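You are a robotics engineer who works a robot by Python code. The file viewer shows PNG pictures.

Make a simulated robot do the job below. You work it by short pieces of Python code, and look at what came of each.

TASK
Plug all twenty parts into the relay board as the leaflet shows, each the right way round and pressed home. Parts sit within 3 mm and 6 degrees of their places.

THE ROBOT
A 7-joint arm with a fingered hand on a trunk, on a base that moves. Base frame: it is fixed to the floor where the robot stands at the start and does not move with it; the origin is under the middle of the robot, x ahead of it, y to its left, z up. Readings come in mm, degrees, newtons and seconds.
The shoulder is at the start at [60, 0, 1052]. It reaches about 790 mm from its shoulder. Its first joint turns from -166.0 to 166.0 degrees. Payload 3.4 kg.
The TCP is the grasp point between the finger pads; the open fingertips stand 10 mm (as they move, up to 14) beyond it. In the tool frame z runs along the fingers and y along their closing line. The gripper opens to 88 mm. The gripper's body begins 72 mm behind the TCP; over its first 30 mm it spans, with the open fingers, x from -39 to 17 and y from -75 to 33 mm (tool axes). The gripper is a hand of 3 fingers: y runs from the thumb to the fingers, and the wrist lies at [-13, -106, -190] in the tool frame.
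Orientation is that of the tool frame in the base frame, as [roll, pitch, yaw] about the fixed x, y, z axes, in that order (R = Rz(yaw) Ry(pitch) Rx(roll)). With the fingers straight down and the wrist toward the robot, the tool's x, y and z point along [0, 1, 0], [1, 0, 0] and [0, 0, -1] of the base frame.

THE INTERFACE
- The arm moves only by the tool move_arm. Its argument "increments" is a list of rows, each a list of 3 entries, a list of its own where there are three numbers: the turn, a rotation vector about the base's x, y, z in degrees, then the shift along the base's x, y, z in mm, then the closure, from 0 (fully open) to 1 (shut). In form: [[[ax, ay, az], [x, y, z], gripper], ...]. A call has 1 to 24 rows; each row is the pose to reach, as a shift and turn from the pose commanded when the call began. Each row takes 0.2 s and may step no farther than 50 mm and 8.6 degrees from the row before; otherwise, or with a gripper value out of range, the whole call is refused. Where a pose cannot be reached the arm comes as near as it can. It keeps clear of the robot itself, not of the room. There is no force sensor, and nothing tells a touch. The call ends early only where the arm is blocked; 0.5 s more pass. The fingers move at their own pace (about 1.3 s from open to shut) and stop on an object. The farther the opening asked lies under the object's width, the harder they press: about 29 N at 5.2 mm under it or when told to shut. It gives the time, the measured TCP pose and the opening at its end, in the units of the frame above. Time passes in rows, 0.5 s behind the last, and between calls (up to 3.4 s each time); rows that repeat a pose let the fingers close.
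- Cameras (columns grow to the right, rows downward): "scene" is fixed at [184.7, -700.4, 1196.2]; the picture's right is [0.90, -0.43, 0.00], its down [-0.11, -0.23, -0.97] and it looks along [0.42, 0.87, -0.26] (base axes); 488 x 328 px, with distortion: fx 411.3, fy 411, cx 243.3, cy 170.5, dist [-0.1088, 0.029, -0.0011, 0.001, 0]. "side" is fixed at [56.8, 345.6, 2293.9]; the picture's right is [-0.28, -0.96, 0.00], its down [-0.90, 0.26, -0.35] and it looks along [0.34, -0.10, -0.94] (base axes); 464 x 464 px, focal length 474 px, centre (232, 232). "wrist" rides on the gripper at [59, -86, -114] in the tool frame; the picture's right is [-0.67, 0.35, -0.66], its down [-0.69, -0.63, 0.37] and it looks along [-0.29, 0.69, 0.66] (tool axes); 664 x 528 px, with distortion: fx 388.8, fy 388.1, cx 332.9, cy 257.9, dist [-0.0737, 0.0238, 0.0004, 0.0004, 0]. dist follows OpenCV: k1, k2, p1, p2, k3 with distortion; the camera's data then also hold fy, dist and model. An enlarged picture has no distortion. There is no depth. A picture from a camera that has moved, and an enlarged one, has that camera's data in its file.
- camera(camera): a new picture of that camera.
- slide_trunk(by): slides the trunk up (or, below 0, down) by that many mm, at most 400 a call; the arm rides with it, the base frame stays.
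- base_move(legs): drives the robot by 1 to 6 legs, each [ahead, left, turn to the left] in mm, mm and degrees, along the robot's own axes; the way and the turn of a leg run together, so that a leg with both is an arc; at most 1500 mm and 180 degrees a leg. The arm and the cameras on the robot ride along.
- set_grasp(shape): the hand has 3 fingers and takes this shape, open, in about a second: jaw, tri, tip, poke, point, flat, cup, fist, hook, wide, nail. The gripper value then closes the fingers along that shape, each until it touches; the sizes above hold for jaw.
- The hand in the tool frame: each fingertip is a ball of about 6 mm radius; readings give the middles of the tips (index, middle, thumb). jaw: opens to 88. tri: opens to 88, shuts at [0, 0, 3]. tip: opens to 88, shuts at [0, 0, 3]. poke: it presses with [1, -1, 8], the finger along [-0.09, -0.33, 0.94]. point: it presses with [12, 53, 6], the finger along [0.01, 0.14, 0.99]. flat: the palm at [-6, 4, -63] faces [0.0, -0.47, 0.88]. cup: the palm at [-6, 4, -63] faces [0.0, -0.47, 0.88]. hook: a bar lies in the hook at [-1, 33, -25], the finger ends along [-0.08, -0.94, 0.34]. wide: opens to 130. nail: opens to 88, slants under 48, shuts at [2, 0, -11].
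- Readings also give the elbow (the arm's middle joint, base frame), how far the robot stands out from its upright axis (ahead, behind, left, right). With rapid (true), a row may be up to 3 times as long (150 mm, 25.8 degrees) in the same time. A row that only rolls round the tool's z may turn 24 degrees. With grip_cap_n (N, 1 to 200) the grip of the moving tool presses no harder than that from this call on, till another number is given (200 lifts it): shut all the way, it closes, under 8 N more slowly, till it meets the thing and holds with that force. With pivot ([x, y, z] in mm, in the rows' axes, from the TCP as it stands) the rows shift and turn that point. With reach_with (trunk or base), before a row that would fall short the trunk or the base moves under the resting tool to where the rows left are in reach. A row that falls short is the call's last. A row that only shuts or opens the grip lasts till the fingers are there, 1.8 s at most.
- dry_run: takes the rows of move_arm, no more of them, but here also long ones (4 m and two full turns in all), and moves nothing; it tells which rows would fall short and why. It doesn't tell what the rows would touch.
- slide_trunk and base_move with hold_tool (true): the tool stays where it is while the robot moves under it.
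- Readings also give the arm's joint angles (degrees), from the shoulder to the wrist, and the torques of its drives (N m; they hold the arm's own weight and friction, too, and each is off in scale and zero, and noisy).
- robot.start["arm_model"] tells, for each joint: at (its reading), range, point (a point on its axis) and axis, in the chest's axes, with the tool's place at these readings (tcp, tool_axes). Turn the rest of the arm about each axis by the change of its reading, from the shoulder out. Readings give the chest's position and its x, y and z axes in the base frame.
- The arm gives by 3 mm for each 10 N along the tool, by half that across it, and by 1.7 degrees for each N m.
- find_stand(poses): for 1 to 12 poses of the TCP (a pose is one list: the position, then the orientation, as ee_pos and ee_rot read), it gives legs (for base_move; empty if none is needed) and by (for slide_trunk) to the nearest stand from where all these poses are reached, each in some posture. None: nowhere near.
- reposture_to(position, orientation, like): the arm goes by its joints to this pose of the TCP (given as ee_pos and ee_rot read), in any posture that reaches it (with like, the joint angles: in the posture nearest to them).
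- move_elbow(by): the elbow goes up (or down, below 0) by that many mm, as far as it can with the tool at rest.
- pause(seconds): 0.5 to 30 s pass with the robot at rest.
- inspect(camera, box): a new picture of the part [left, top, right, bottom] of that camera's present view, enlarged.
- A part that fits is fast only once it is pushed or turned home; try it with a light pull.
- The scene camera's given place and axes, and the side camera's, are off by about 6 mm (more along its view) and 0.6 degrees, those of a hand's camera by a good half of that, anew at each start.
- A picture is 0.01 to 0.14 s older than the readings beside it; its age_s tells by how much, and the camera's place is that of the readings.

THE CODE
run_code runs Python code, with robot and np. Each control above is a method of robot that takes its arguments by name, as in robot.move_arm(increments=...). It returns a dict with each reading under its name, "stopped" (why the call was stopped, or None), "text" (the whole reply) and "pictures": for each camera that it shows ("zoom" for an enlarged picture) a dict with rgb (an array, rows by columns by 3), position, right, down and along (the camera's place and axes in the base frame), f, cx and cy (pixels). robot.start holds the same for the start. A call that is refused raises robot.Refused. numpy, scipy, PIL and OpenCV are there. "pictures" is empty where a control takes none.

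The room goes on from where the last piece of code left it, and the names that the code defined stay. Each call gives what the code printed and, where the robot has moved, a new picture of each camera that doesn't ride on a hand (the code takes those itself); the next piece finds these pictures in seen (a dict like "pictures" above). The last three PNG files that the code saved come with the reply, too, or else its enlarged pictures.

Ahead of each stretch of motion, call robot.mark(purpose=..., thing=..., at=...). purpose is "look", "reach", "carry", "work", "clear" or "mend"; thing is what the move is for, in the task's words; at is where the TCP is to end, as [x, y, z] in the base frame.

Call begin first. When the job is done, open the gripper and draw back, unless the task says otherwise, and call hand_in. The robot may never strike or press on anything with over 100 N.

Request:
begin()

```text
The code runs in /workdir/runs/start0.
time_s: 0.0
ee_pos: [341.4, -159.3, 1165.8]
ee_rot: [179.8, 0.0, 90.1]
opening: 87.3
shape: jaw
fingertips: [[5.2, 49.4, 1.8], [-9.3, 49.9, 2.3], [0.1, -49.7, 0.6]]
joint angles: [-18.2, -32.7, -40.1, 108.6, -7.3, 62.4, -22.3]
joint torques: [0.11, 0.44, 2.16, -4.05, 0.13, -0.45, 0.03]
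elbow: [-47.4, -57.7, 1283.5]
trunk travel left (down, up): [-525.0, 65.0]
robot x, y, heading: [-2.1, 4.5, -0.2]
stands out: [405.0, 245.0, 237.0, 236.0]
chest position: [0.2, -0.2, 1051.8]
chest axes: [[1.0, 0.0, 0.0008], [0.0, 1.0, -0.0002], [-0.0008, 0.0002, 1.0]]
at 0 s; pictures: scene, side
```

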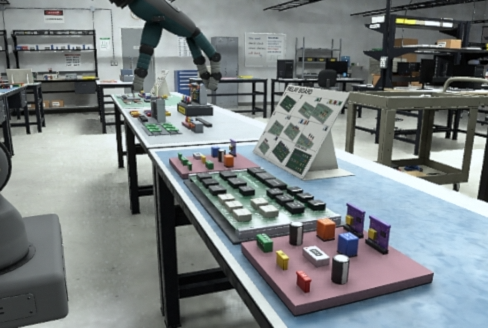

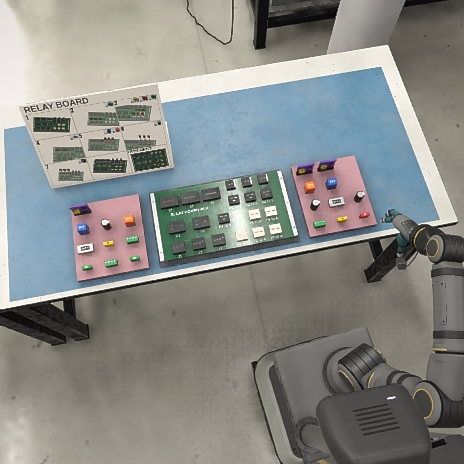

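```python
import numpy as np, cv2
from PIL import Image
print(robot.start.keys())
print(robot.start['arm_model'])
print(robot.start['text'])
def save(p,name,scale=1):
    im=Image.fromarray(p['rgb'] if isinstance(p,dict) else p)
    if scale!=1: im=im.resize((int(im.width*scale),int(im.height*scale)),Image.LANCZOS)
    im.save(name)
r=robot.inspect(camera='side',box=[15,75,180,195]); print(r['text']); z=r['pictures']['zoom']; print({k:(v if k!='rgb' else v.shape) for k,v in z.items()}); save(z,'a.png')
r=robot.inspect(camera='side',box=[145,160,305,270]); z=r['pictures']['zoom'];save(z,'b.png')
r=robot.inspect(camera='scene',box=[250,75,355,185]); z=r['pictures']['zoom'];save(z,'c.png')
```

```text
dict_keys(['stopped', 'text', 'time_s', 'ee_pos', 'ee_rot', 'opening', 'shape', 'fingertips', 'joint angles', 'joint torques', 'elbow', 'trunk travel left (down, up)', 'robot x, y, heading', 'stands out', 'chest position', 'chest axes', 'pictures', 'arm_model'])
{'at': [-18.23, -32.75, -40.12, 108.56, -7.29, 62.44, -22.27], 'range': [[-164.0, 164.0], [-84.0, 118.0], [-147.0, 147.0], [2.0, 147.0], [-164.0, 164.0], [-115.0, 115.0], [-172.0, 172.0]], 'point': [[60.8, -0.2, -153.2], [60.9, -0.2, 0.3], [20.8, -13.5, 66.0], [-44.9, -58.4, 233.5], [40.1, -101.8, 277.6], [237.4, -172.7, 303.7], [279.5, -172.7, 247.8]], 'axis': [[-0.0008, 0.0002, -1.0], [-0.3128, 0.9498, 0.0005], [-0.5131, -0.1694, 0.8414], [0.276, 0.8957, 0.3486], [0.9338, -0.3358, 0.1235], [0.3026, 0.9255, 0.2279], [0.6012, 0.0002, -0.7991]], 'slides': [False, False, False, False, False, False, False], 'tcp': [343.1, -160.0, 113.8], 'tool_axes': [[-0.0002, 1.0, 0.0001], [1.0, 0.0002, -0.0008], [-0.0008, 0.0001, -1.0]]}
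time_s: 0.0
ee_pos: [341.4, -159.3, 1165.8]
ee_rot: [179.8, 0.0, 90.1]
opening: 87.3
shape: jaw
fingertips: [[5.2, 49.4, 1.8], [-9.3, 49.9, 2.3], [0.1, -49.7, 0.6]]
joint angles: [-18.2, -32.7, -40.1, 108.6, -7.3, 62.4, -22.3]
joint torques: [0.11, 0.44, 2.16, -4.05, 0.13, -0.45, 0.03]
elbow: [-47.4, -57.7, 1283.5]
trunk travel left (down, up): [-525.0, 65.0]
robot x, y, heading: [-2.1, 4.5, -0.2]
stands out: [405.0, 245.0, 237.0, 236.0]
chest position: [0.2, -0.2, 1051.8]
chest axes: [[1.0, 0.0, 0.0008], [0.0, 1.0, -0.0002], [-0.0008, 0.0002, 1.0]]
2.81 times; it has an f, cx and cy of its own
{'position': array([  56.8,  345.6, 2293.9]), 'right': array([-0.2795, -0.9602,  0.    ]), 'down': array([-0.8985,  0.2615, -0.3526]), 'along': array([ 0.3385, -0.0985, -0.9358]), 'f': 1332.6, 'cx': 610.2, 'cy': 504.8, 'age_s': 0.131, 'rgb': (464, 464, 3)}
at 0 s; pictures: a.png, b.png, c.png
```

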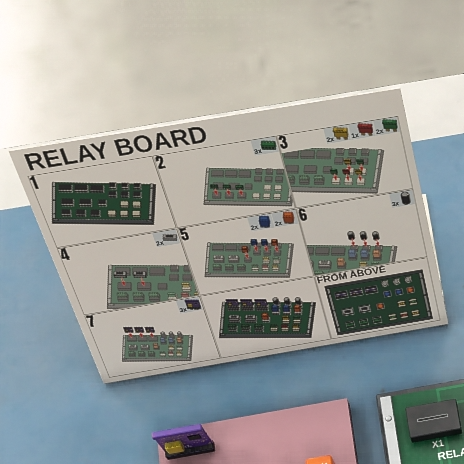

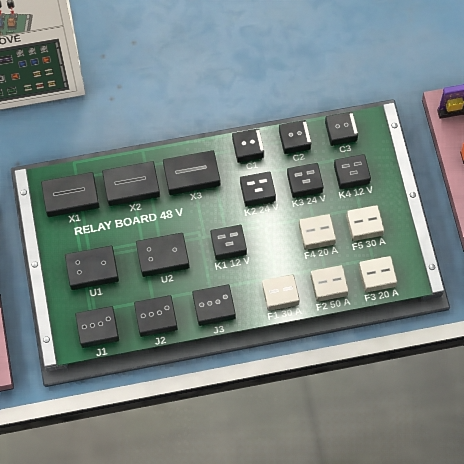

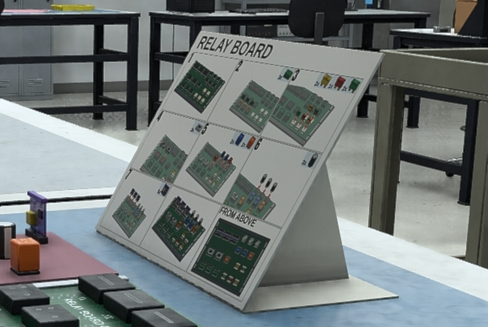

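```python
def zoom(cam,box):
    r=robot.inspect(camera=cam,box=list(box)); return r['pictures']['zoom']
def zc(cam,cx,cy,w):
    if cam=='side': h=w
    elif cam=='scene': h=w*328/488
    else: h=w*528/664
    return zoom(cam,[int(cx-w/2),int(cy-h/2),int(cx+w/2),int(cy+h/2)])
z=zc('side',100,120,78); save(z,'a.png',2.2)
z=zc('side',140,118,78); save(z,'b.png',2.2)
z=zc('side',135,155,78); save(z,'c.png',2.2)
```

```text
at 0 s; pictures: a.png, b.png, c.png
```

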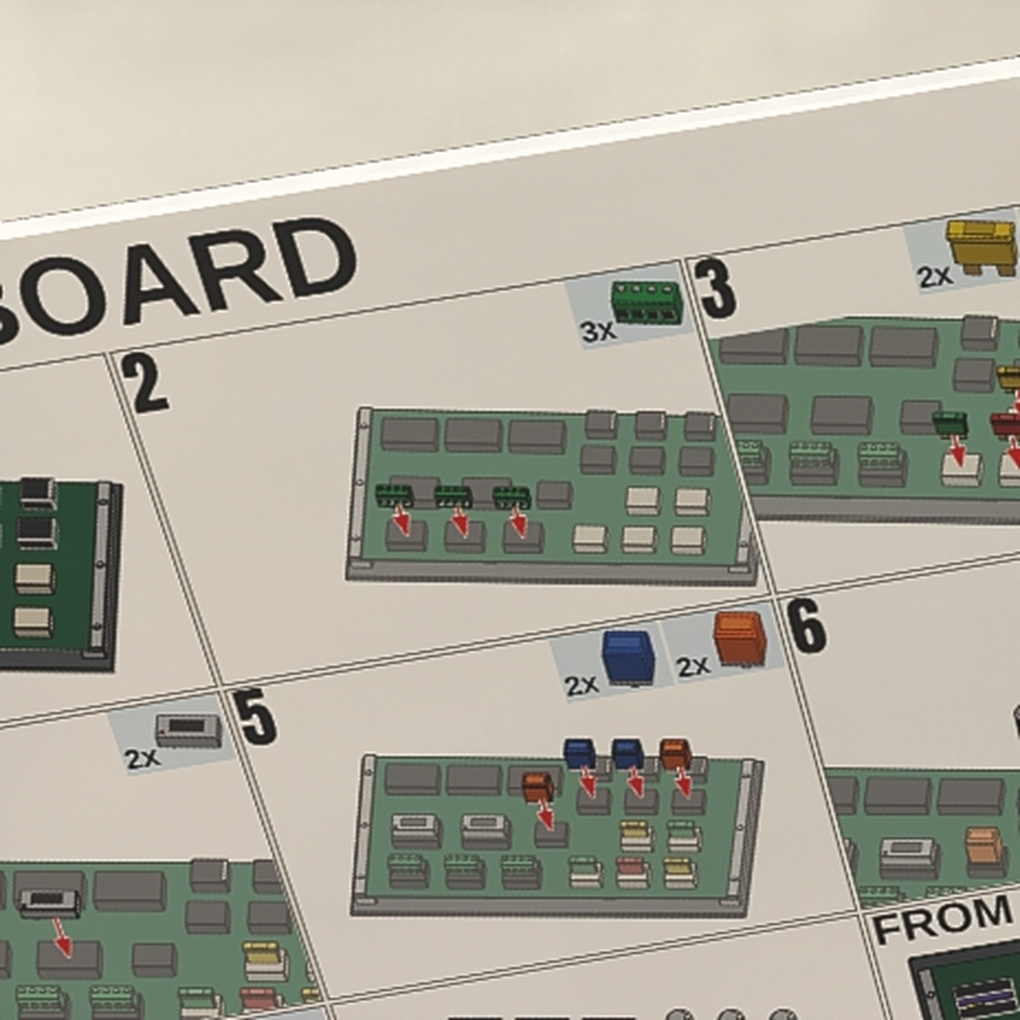

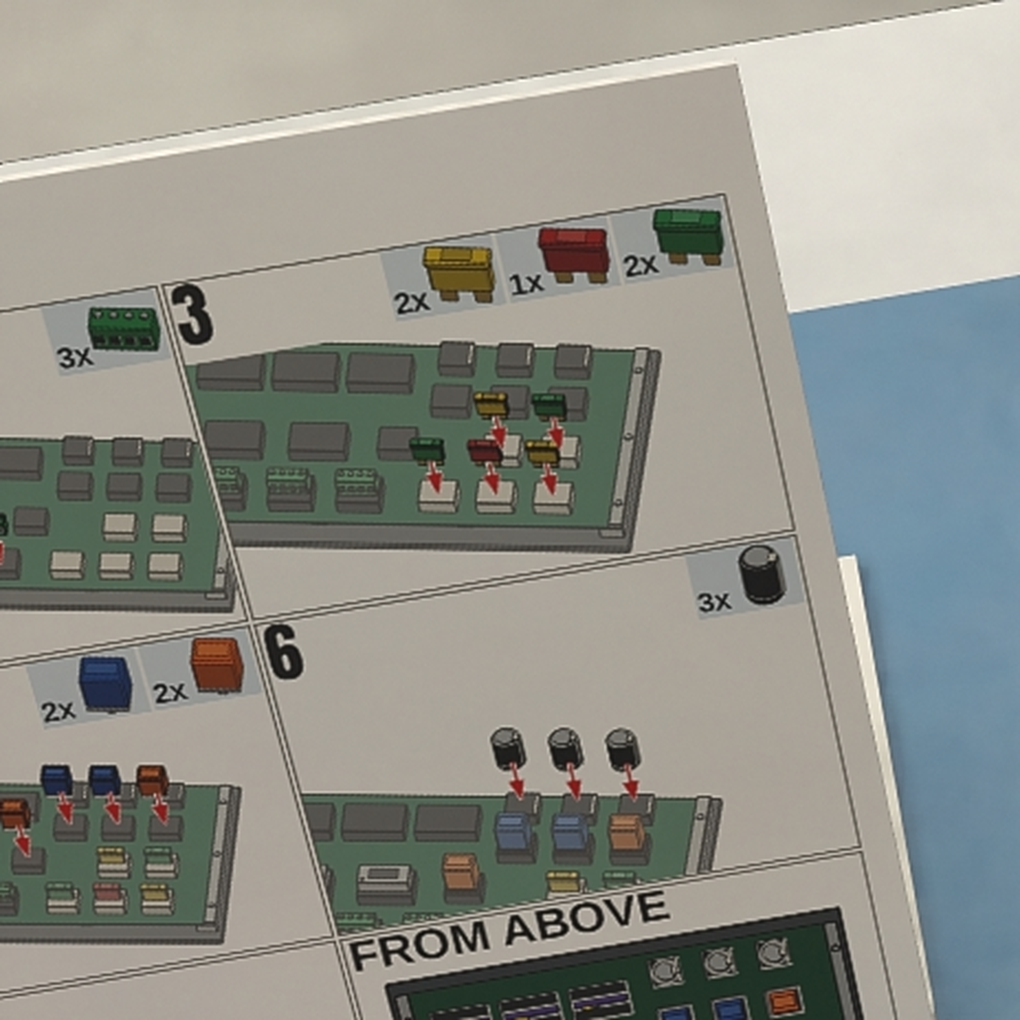

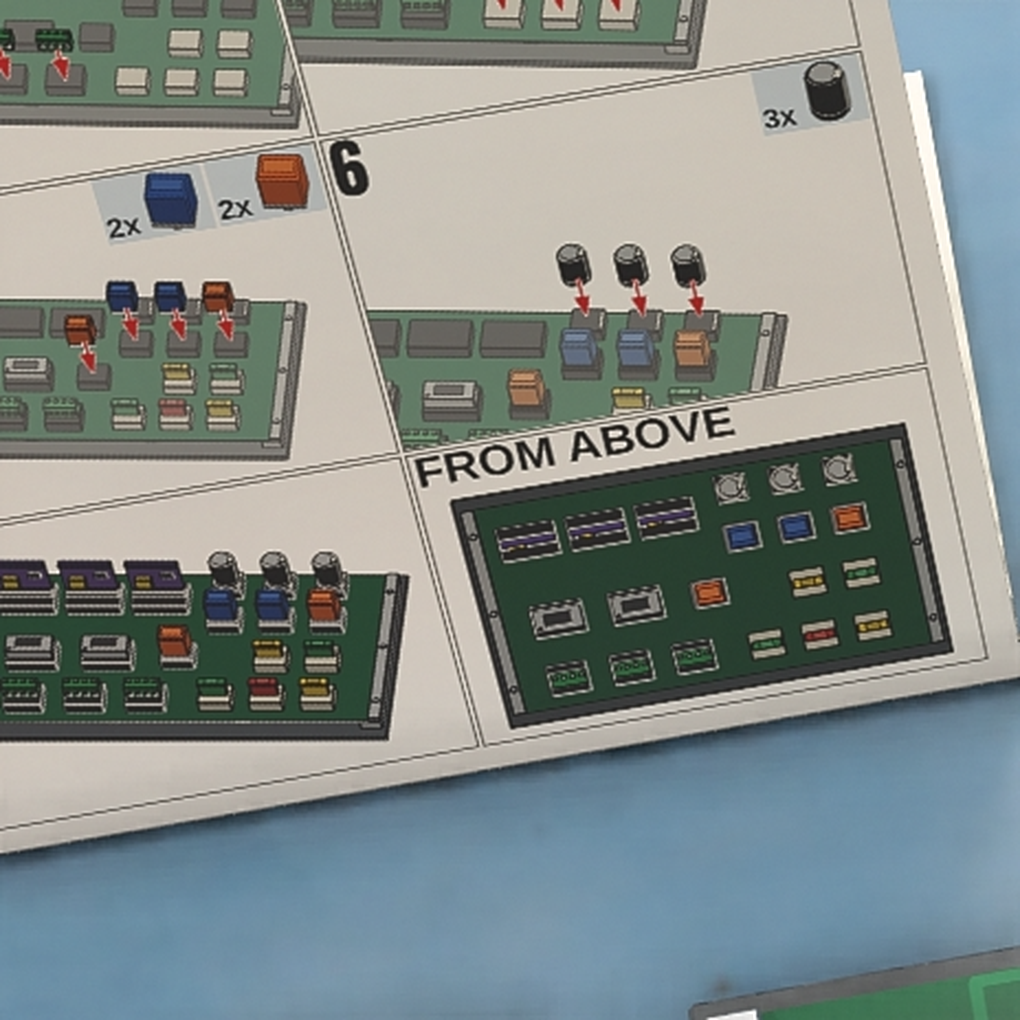

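```python
z=zc('side',75,155,78); save(z,'a.png',2.2)
z=zc('side',110,238,90); save(z,'b.png',2.2)
z=zc('side',335,195,90); save(z,'c.png',2.2)
```

```text
at 0 s; pictures: a.png, b.png, c.png
```

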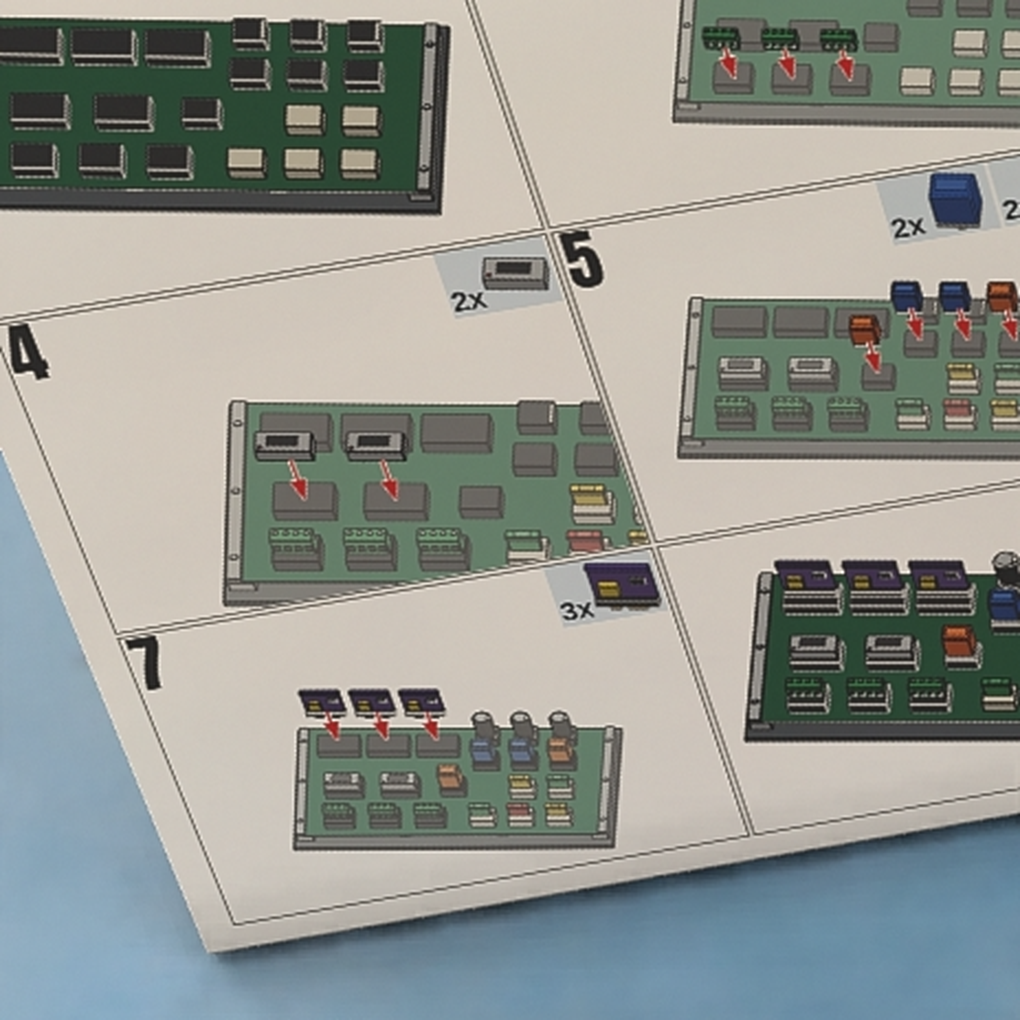

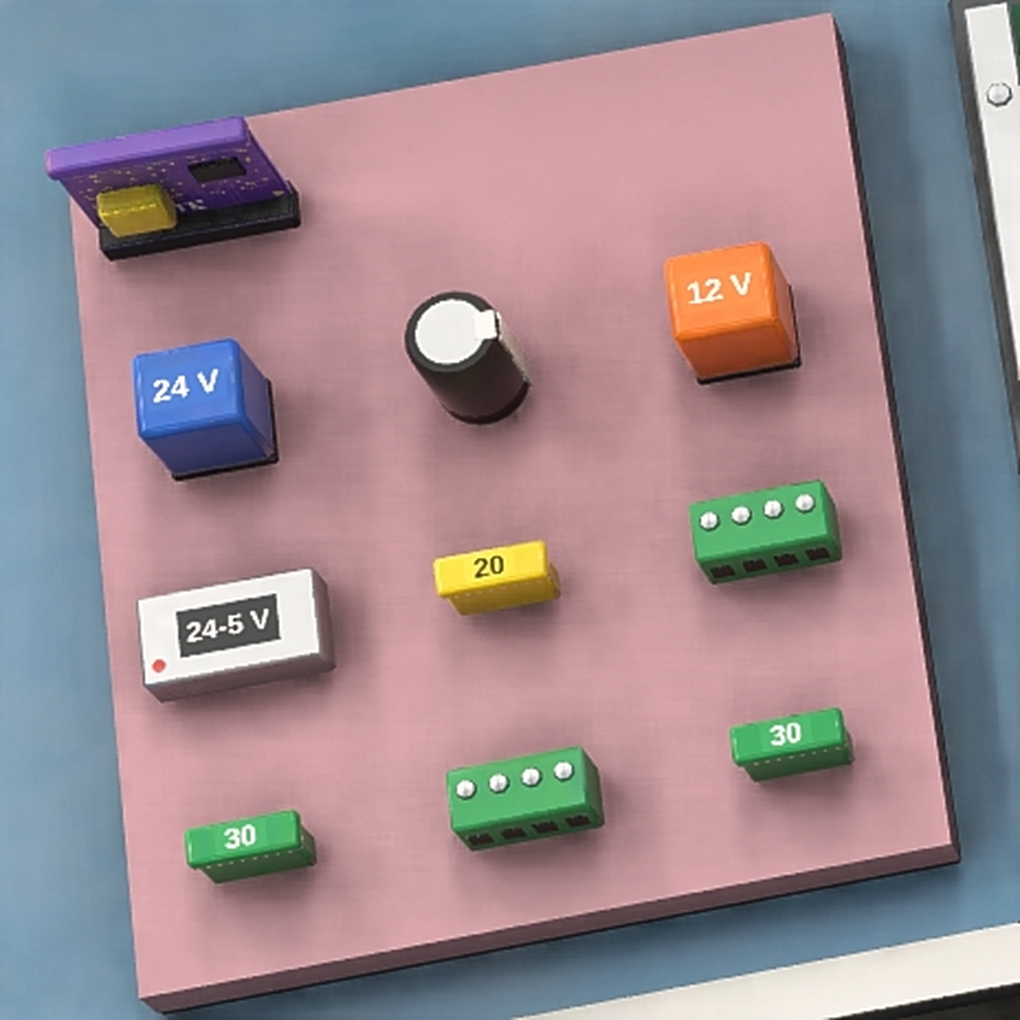

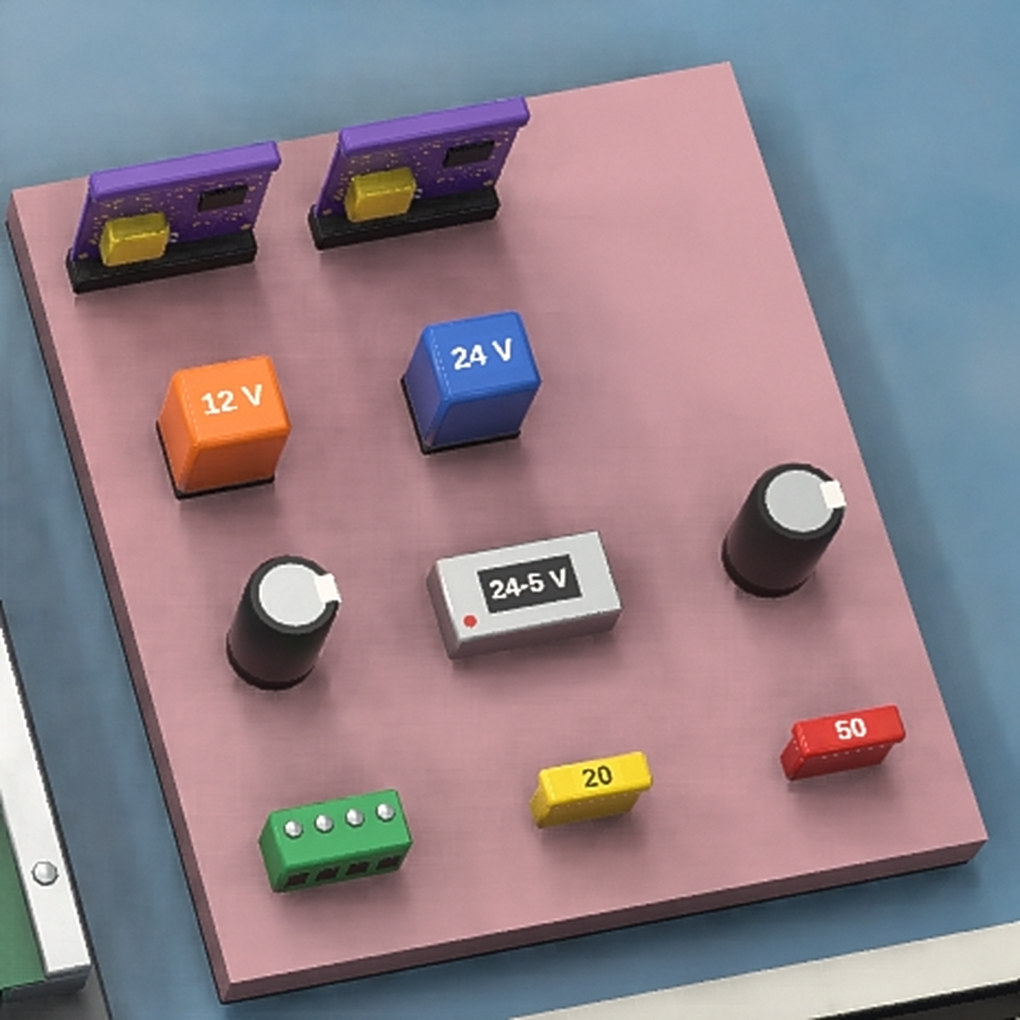

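```python
z=zc('scene',325,245,160); save(z,'a.png',2.2)
z=zc('scene',212,160,100); save(z,'b.png',2.2)
z=zc('scene',262,200,170); save(z,'c.png',2.2)
```

```text
at 0 s; pictures: a.png, b.png, c.png
```

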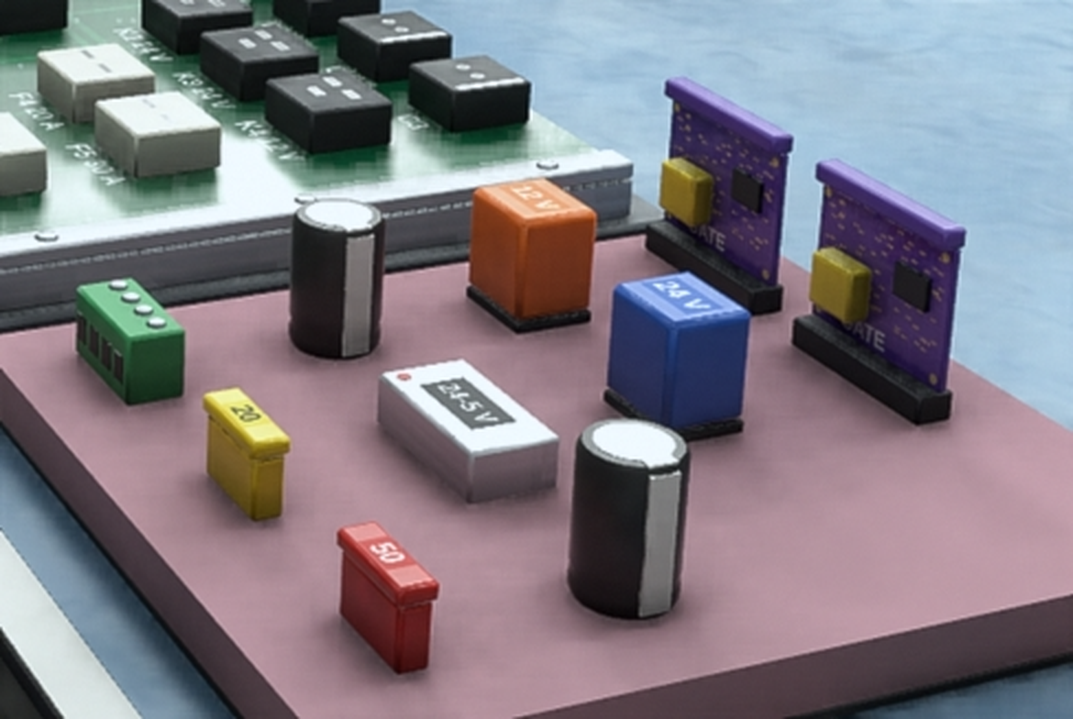

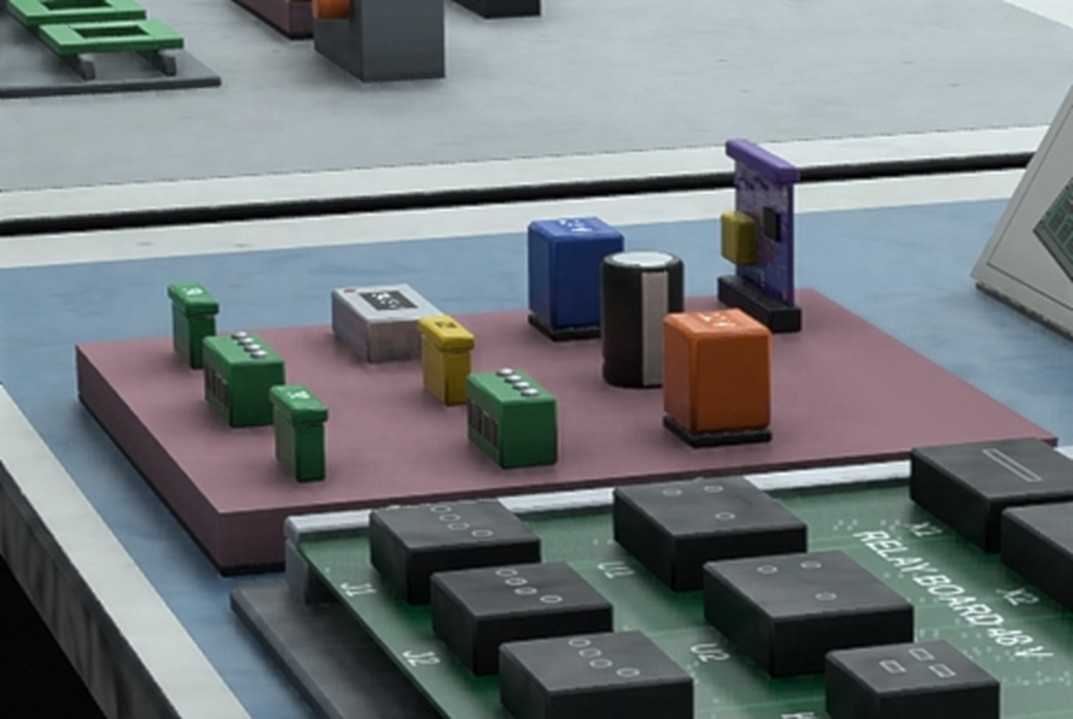

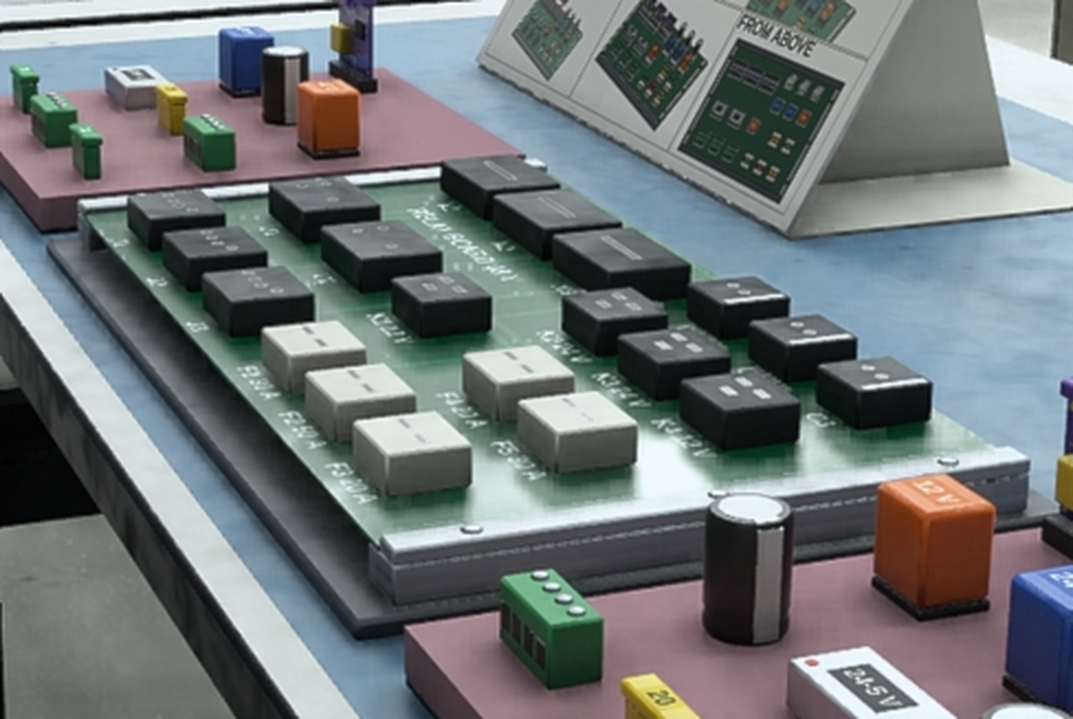

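```python
from scipy.spatial.transform import Rotation as Rot
r=robot.camera(camera='wrist'); print(r['text']); w0=r['pictures']['wrist']; print({k:(v if k!='rgb' else v.shape) for k,v in w0.items()}); save(w0,'a.png',1.5)
print(r.keys())
for c in ('scene','side'): print({k:(v if k!='rgb' else v.shape) for k,v in robot.start['pictures'][c].items()})
import os; print(os.listdir('.'))
```

```text
taken
{'position': array([ 256. , -100.2, 1278.6]), 'right': array([ 0.3497, -0.6694,  0.6555]), 'down': array([-0.6278, -0.6868, -0.3664]), 'along': array([ 0.6954, -0.2834, -0.6604]), 'f': 388.8, 'cx': 332.9, 'cy': 257.9, 'fy': 388.1, 'dist': array([-0.0737,  0.0238,  0.0004,  0.0004,  0.    ]), 'model': 'radial', 'age_s': 0.125, 'rgb': (528, 664, 3)}
dict_keys(['stopped', 'text', 'taken', 'pictures'])
{'position': array([ 184.7, -700.4, 1196.2]), 'right': array([ 0.9015, -0.4328,  0.    ]), 'down': array([-0.1113, -0.2318, -0.9664]), 'along': array([ 0.4182,  0.8712, -0.2571]), 'f': 411.3, 'cx': 243.3, 'cy': 170.5, 'fy': 411.0, 'dist': array([-0.1088,  0.029 , -0.0011,  0.001 ,  0.    ]), 'model': 'radial', 'age_s': 0.103, 'rgb': (328, 488, 3)}
{'position': array([  56.8,  345.6, 2293.9]), 'right': array([-0.2795, -0.9602,  0.    ]), 'down': array([-0.8985,  0.2615, -0.3526]), 'along': array([ 0.3385, -0.0985, -0.9358]), 'f': 473.9, 'cx': 232.0, 'cy': 232.0, 'age_s': 0.131, 'rgb': (464, 464, 3)}
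['now.json', '.link', '.new', 'a.png', '.mark', 'c.png', '.shown', 'printed.txt', 'pics', 'b.png']
at 0 s; pictures: a.png
```

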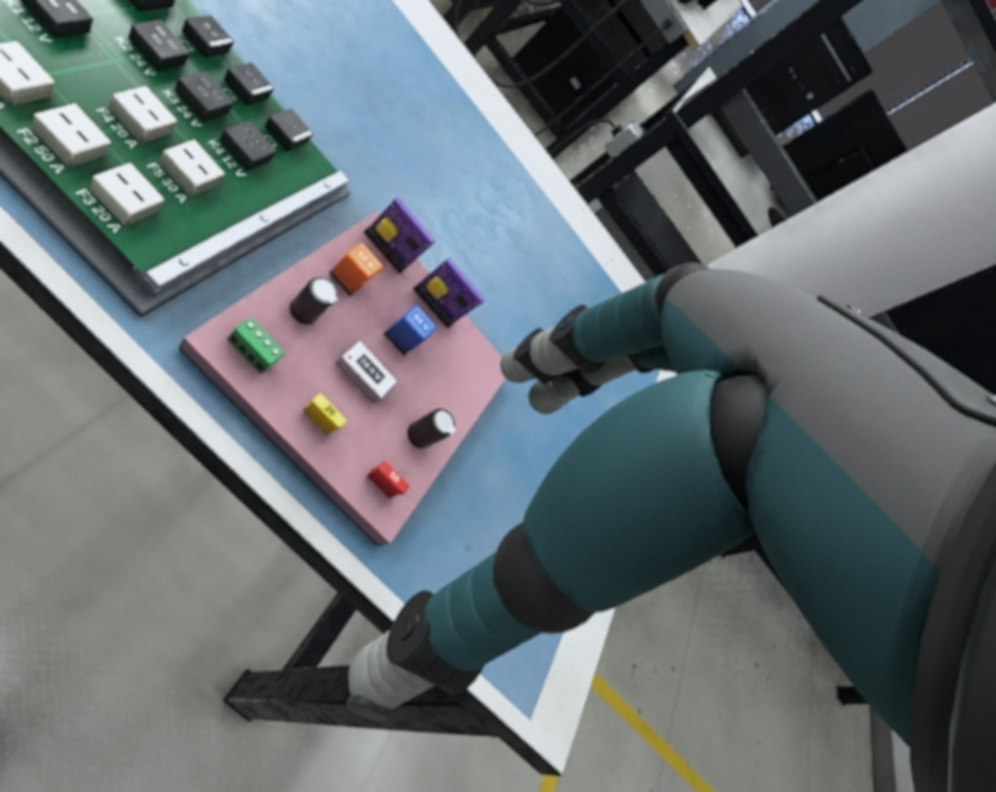

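```python
import pickle
def Rc(p): return np.stack([p['right'],p['down'],p['along']],1)  # cam->world
def orth(R):
    u,s,vt=np.linalg.svd(R); return u@vt
BASE={'side':dict(W=464,H=464,f=473.9,cx=232.,cy=232.),'scene':dict(W=488,H=328,f=411.3,cx=243.3,cy=170.5),'wrist':dict(W=664,H=528,f=388.8,cx=332.9,cy=257.9)}
z=zoom('wrist',[100,100,211,188]); print({k:(v if k!='rgb' else v.shape) for k,v in z.items()})
z2=zoom('wrist',[200,200,311,288]); print({k:(v if k!='rgb' else v.shape) for k,v in z2.items()})
z3=zoom('scene',[200,200,282,255]); print({k:(v if k!='rgb' else v.shape) for k,v in z3.items()})
z4=zoom('side',[200,200,278,278]); print({k:(v if k!='rgb' else v.shape) for k,v in z4.items()})
save(z,'a.png');save(z2,'b.png')
```

```text
{'position': array([ 256. , -100.2, 1278.6]), 'right': array([ 0.3497, -0.6694,  0.6555]), 'down': array([-0.6278, -0.6868, -0.3664]), 'along': array([ 0.6954, -0.2834, -0.6604]), 'f': 2183.4, 'cx': 1355.4, 'cy': 920.6, 'age_s': 0.125, 'rgb': (524, 664, 3)}
{'position': array([ 256. , -100.2, 1278.6]), 'right': array([ 0.3497, -0.6694,  0.6555]), 'down': array([-0.6278, -0.6868, -0.3664]), 'along': array([ 0.6954, -0.2834, -0.6604]), 'f': 2287.3, 'cx': 791.3, 'cy': 344.7, 'age_s': 0.125, 'rgb': (524, 664, 3)}
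{'position': array([ 184.7, -700.4, 1196.2]), 'right': array([ 0.9015, -0.4328,  0.    ]), 'down': array([-0.1113, -0.2318, -0.9664]), 'along': array([ 0.4182,  0.8712, -0.2571]), 'f': 2423.1, 'cx': 257.8, 'cy': -174.3, 'age_s': 0.103, 'rgb': (327, 488, 3)}
{'position': array([  56.8,  345.6, 2293.9]), 'right': array([-0.2795, -0.9602,  0.    ]), 'down': array([-0.8985,  0.2615, -0.3526]), 'along': array([ 0.3385, -0.0985, -0.9358]), 'f': 2818.9, 'cx': 190.4, 'cy': 190.4, 'age_s': 0.131, 'rgb': (464, 464, 3)}
at 0 s; pictures: a.png, b.png
```

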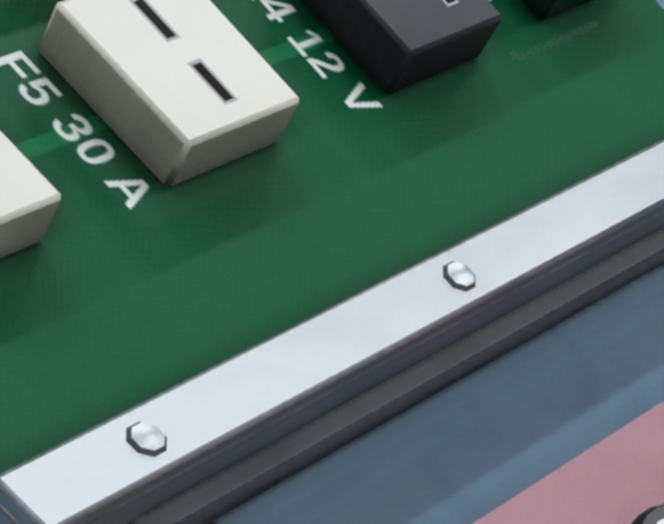

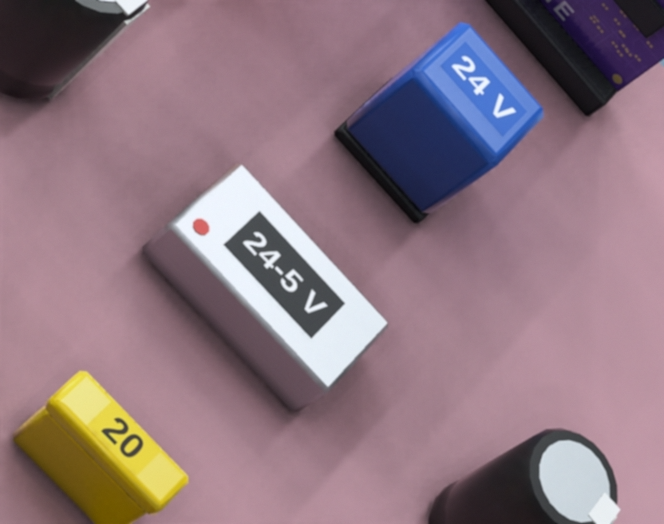

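```python
DIST={'side':np.zeros(5),'scene':np.array([-0.1088,0.029,-0.0011,0.001,0]),'wrist':np.array([-0.0737,0.0238,0.0004,0.0004,0])}
def mosaic(cam,box,mag=6,over=8):
    B=BASE[cam]; tw=int(np.ceil(B['W']/mag)); th=int(np.ceil(B['H']/mag))
    l,t,r_,b=box
    l=max(0,l);t=max(0,t);r_=min(B['W'],r_);b=min(B['H'],b)
    nx=max(1,int(np.ceil((r_-l-over)/(tw-over)))); ny=max(1,int(np.ceil((b-t-over)/(th-over))))
    xs=np.linspace(l,max(l,r_-tw),nx).round().astype(int); ys=np.linspace(t,max(t,b-th),ny).round().astype(int)
    xs=np.minimum(xs,B['W']-tw); ys=np.minimum(ys,B['H']-th)
    tiles=[zoom(cam,[int(x),int(y),int(x+tw),int(y+th)]) for y in ys for x in xs]
    F=B['f']*mag
    u0=min((-z['cx'])/z['f'] for z in tiles);u1=max((z['rgb'].shape[1]-z['cx'])/z['f'] for z in tiles)
    v0=min((-z['cy'])/z['f'] for z in tiles);v1=max((z['rgb'].shape[0]-z['cy'])/z['f'] for z in tiles)
    W=int((u1-u0)*F);H=int((v1-v0)*F);cx=-u0*F;cy=-v0*F
    acc=np.zeros((H,W,3),np.float32);ws=np.zeros((H,W),np.float32)
    for z in tiles:
        s=F/z['f']; h,w=z['rgb'].shape[:2]
        # continuous coords: pixel centre i at i+0.5
        M=np.array([[s,0,cx-s*z['cx']+0.5*s-0.5],[0,s,cy-s*z['cy']+0.5*s-0.5]])
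        wy=np.minimum(np.arange(h)+1,h-np.arange(h)).clip(0,30)[:,None]; wx=np.minimum(np.arange(w)+1,w-np.arange(w)).clip(0,30)[None]
        wt=((wx-1)*(wy-1)).astype(np.float32)+1e-3
        wt=cv2.warpAffine(wt,M,(W,H))
        acc+=cv2.warpAffine(z['rgb'].astype(np.float32),M,(W,H),flags=cv2.INTER_CUBIC,borderMode=cv2.BORDER_REPLICATE)*wt[...,None]; ws+=wt
    img=(acc/np.maximum(ws,1e-6)[...,None]).clip(0,255).astype(np.uint8)
    z=tiles[0]
    return dict(cam=cam,rgb=img,f=F,cx=cx-0.5,cy=cy-0.5,pos=np.array(z['position'],float),R=orth(Rc(z)))  # cx in index coords
import time
t=time.time()
Vside=mosaic('side',[55,140,390,295]); print(time.time()-t,Vside['rgb'].shape)
Vscene=mosaic('scene',[160,130,440,320]); print(time.time()-t,Vscene['rgb'].shape)
Vw0=mosaic('wrist',[0,0,350,380]); print(time.time()-t,Vw0['rgb'].shape)
save(Vside,'a.png');save(Vscene,'b.png');save(Vw0,'c.png',0.6)
```

```text
11.140437602996826 (930, 2010, 3)
23.979466438293457 (1185, 1744, 3)
56.800291538238525 (2425, 2243, 3)
at 0 s; pictures: b.png, c.png
```

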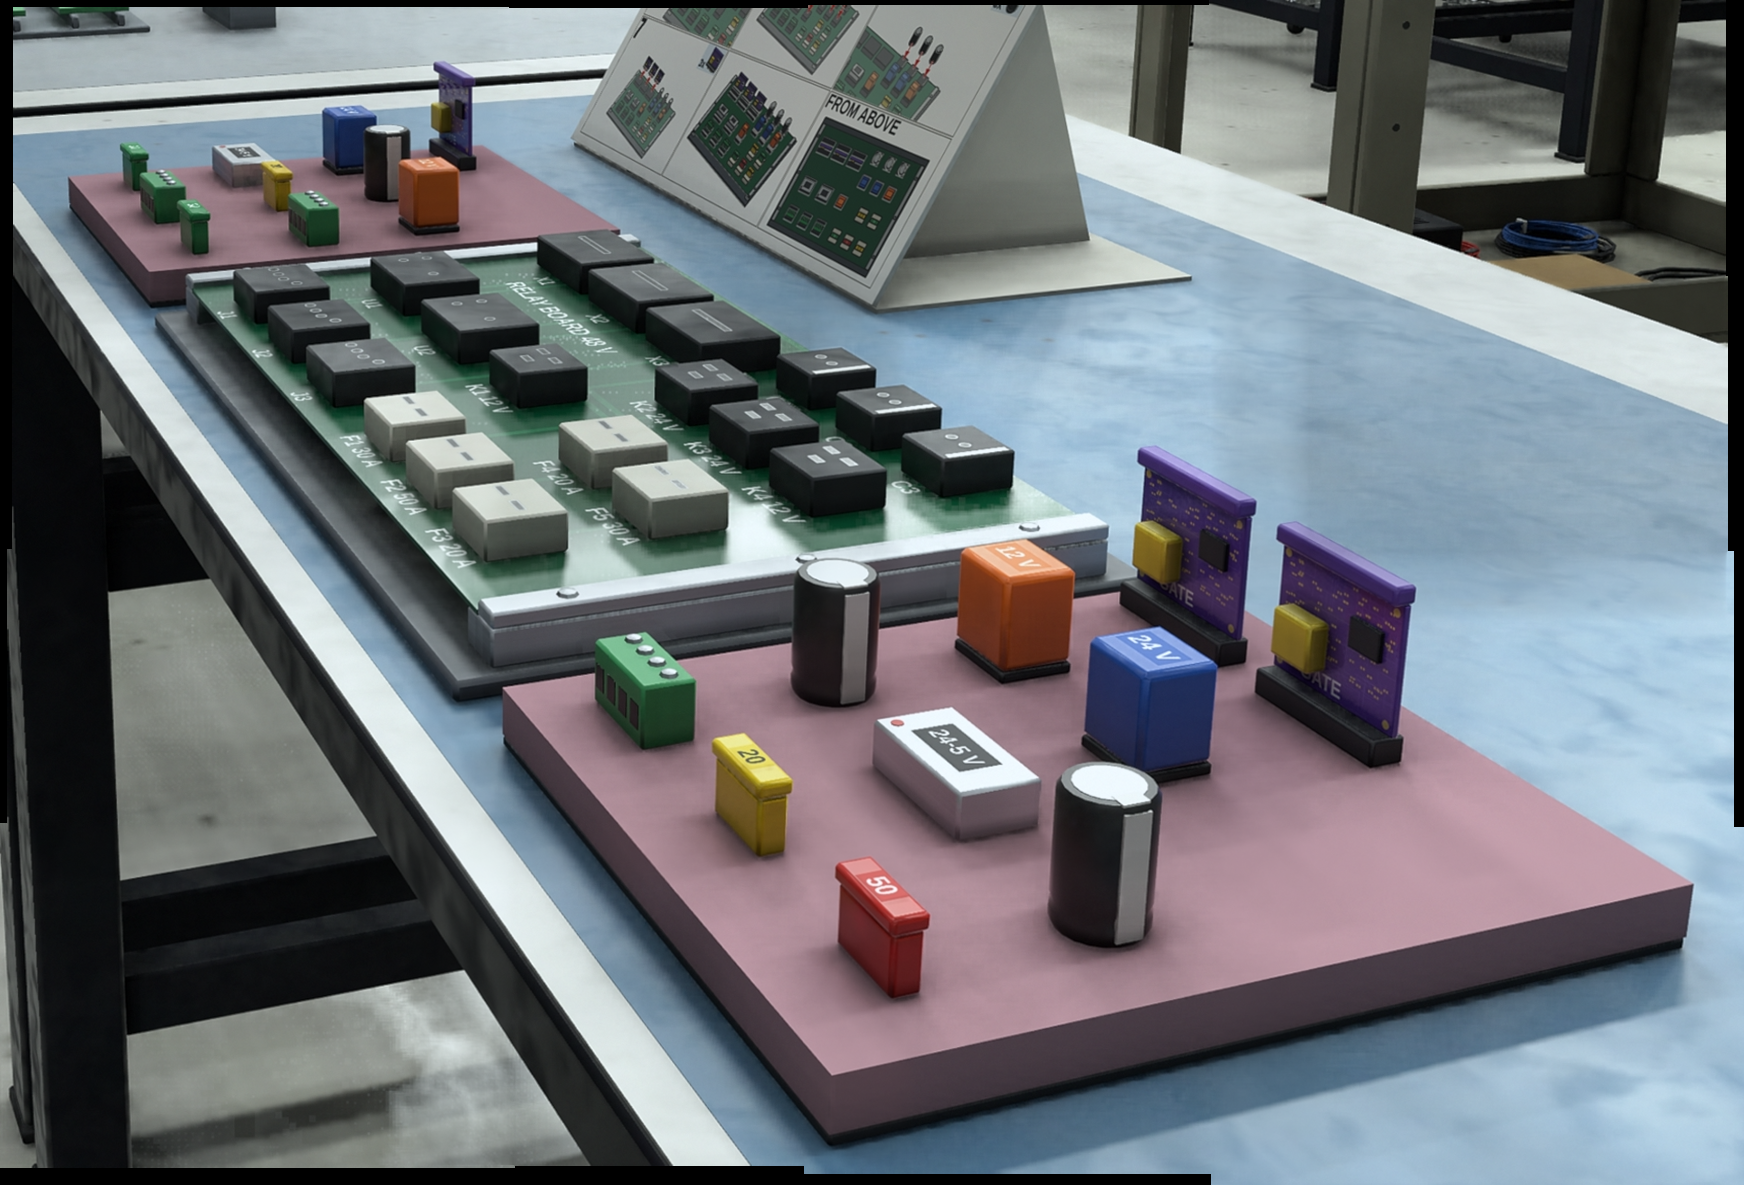

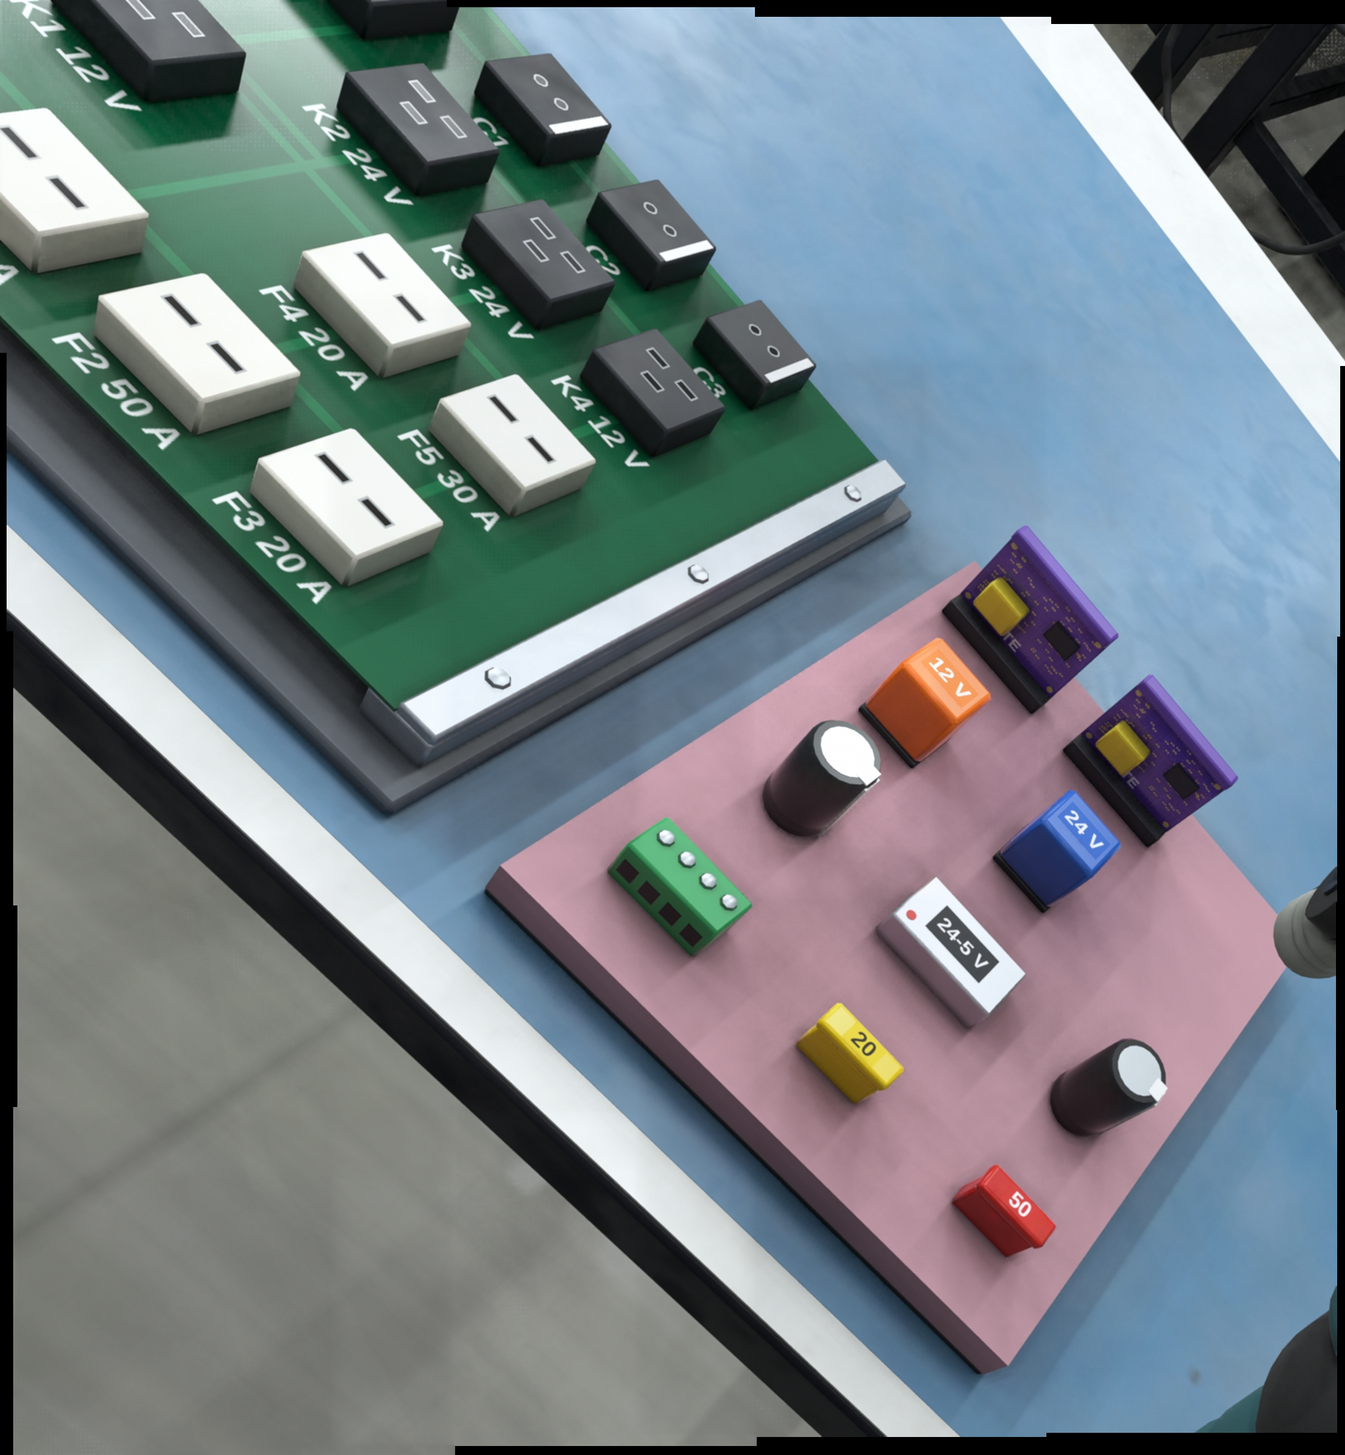

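```python
pickle.dump((Vside,Vscene,Vw0),open('v0.pkl','wb'))
save(Vside,'a.png')
```

```text
at 0 s; pictures: none, as the robot has not moved
```

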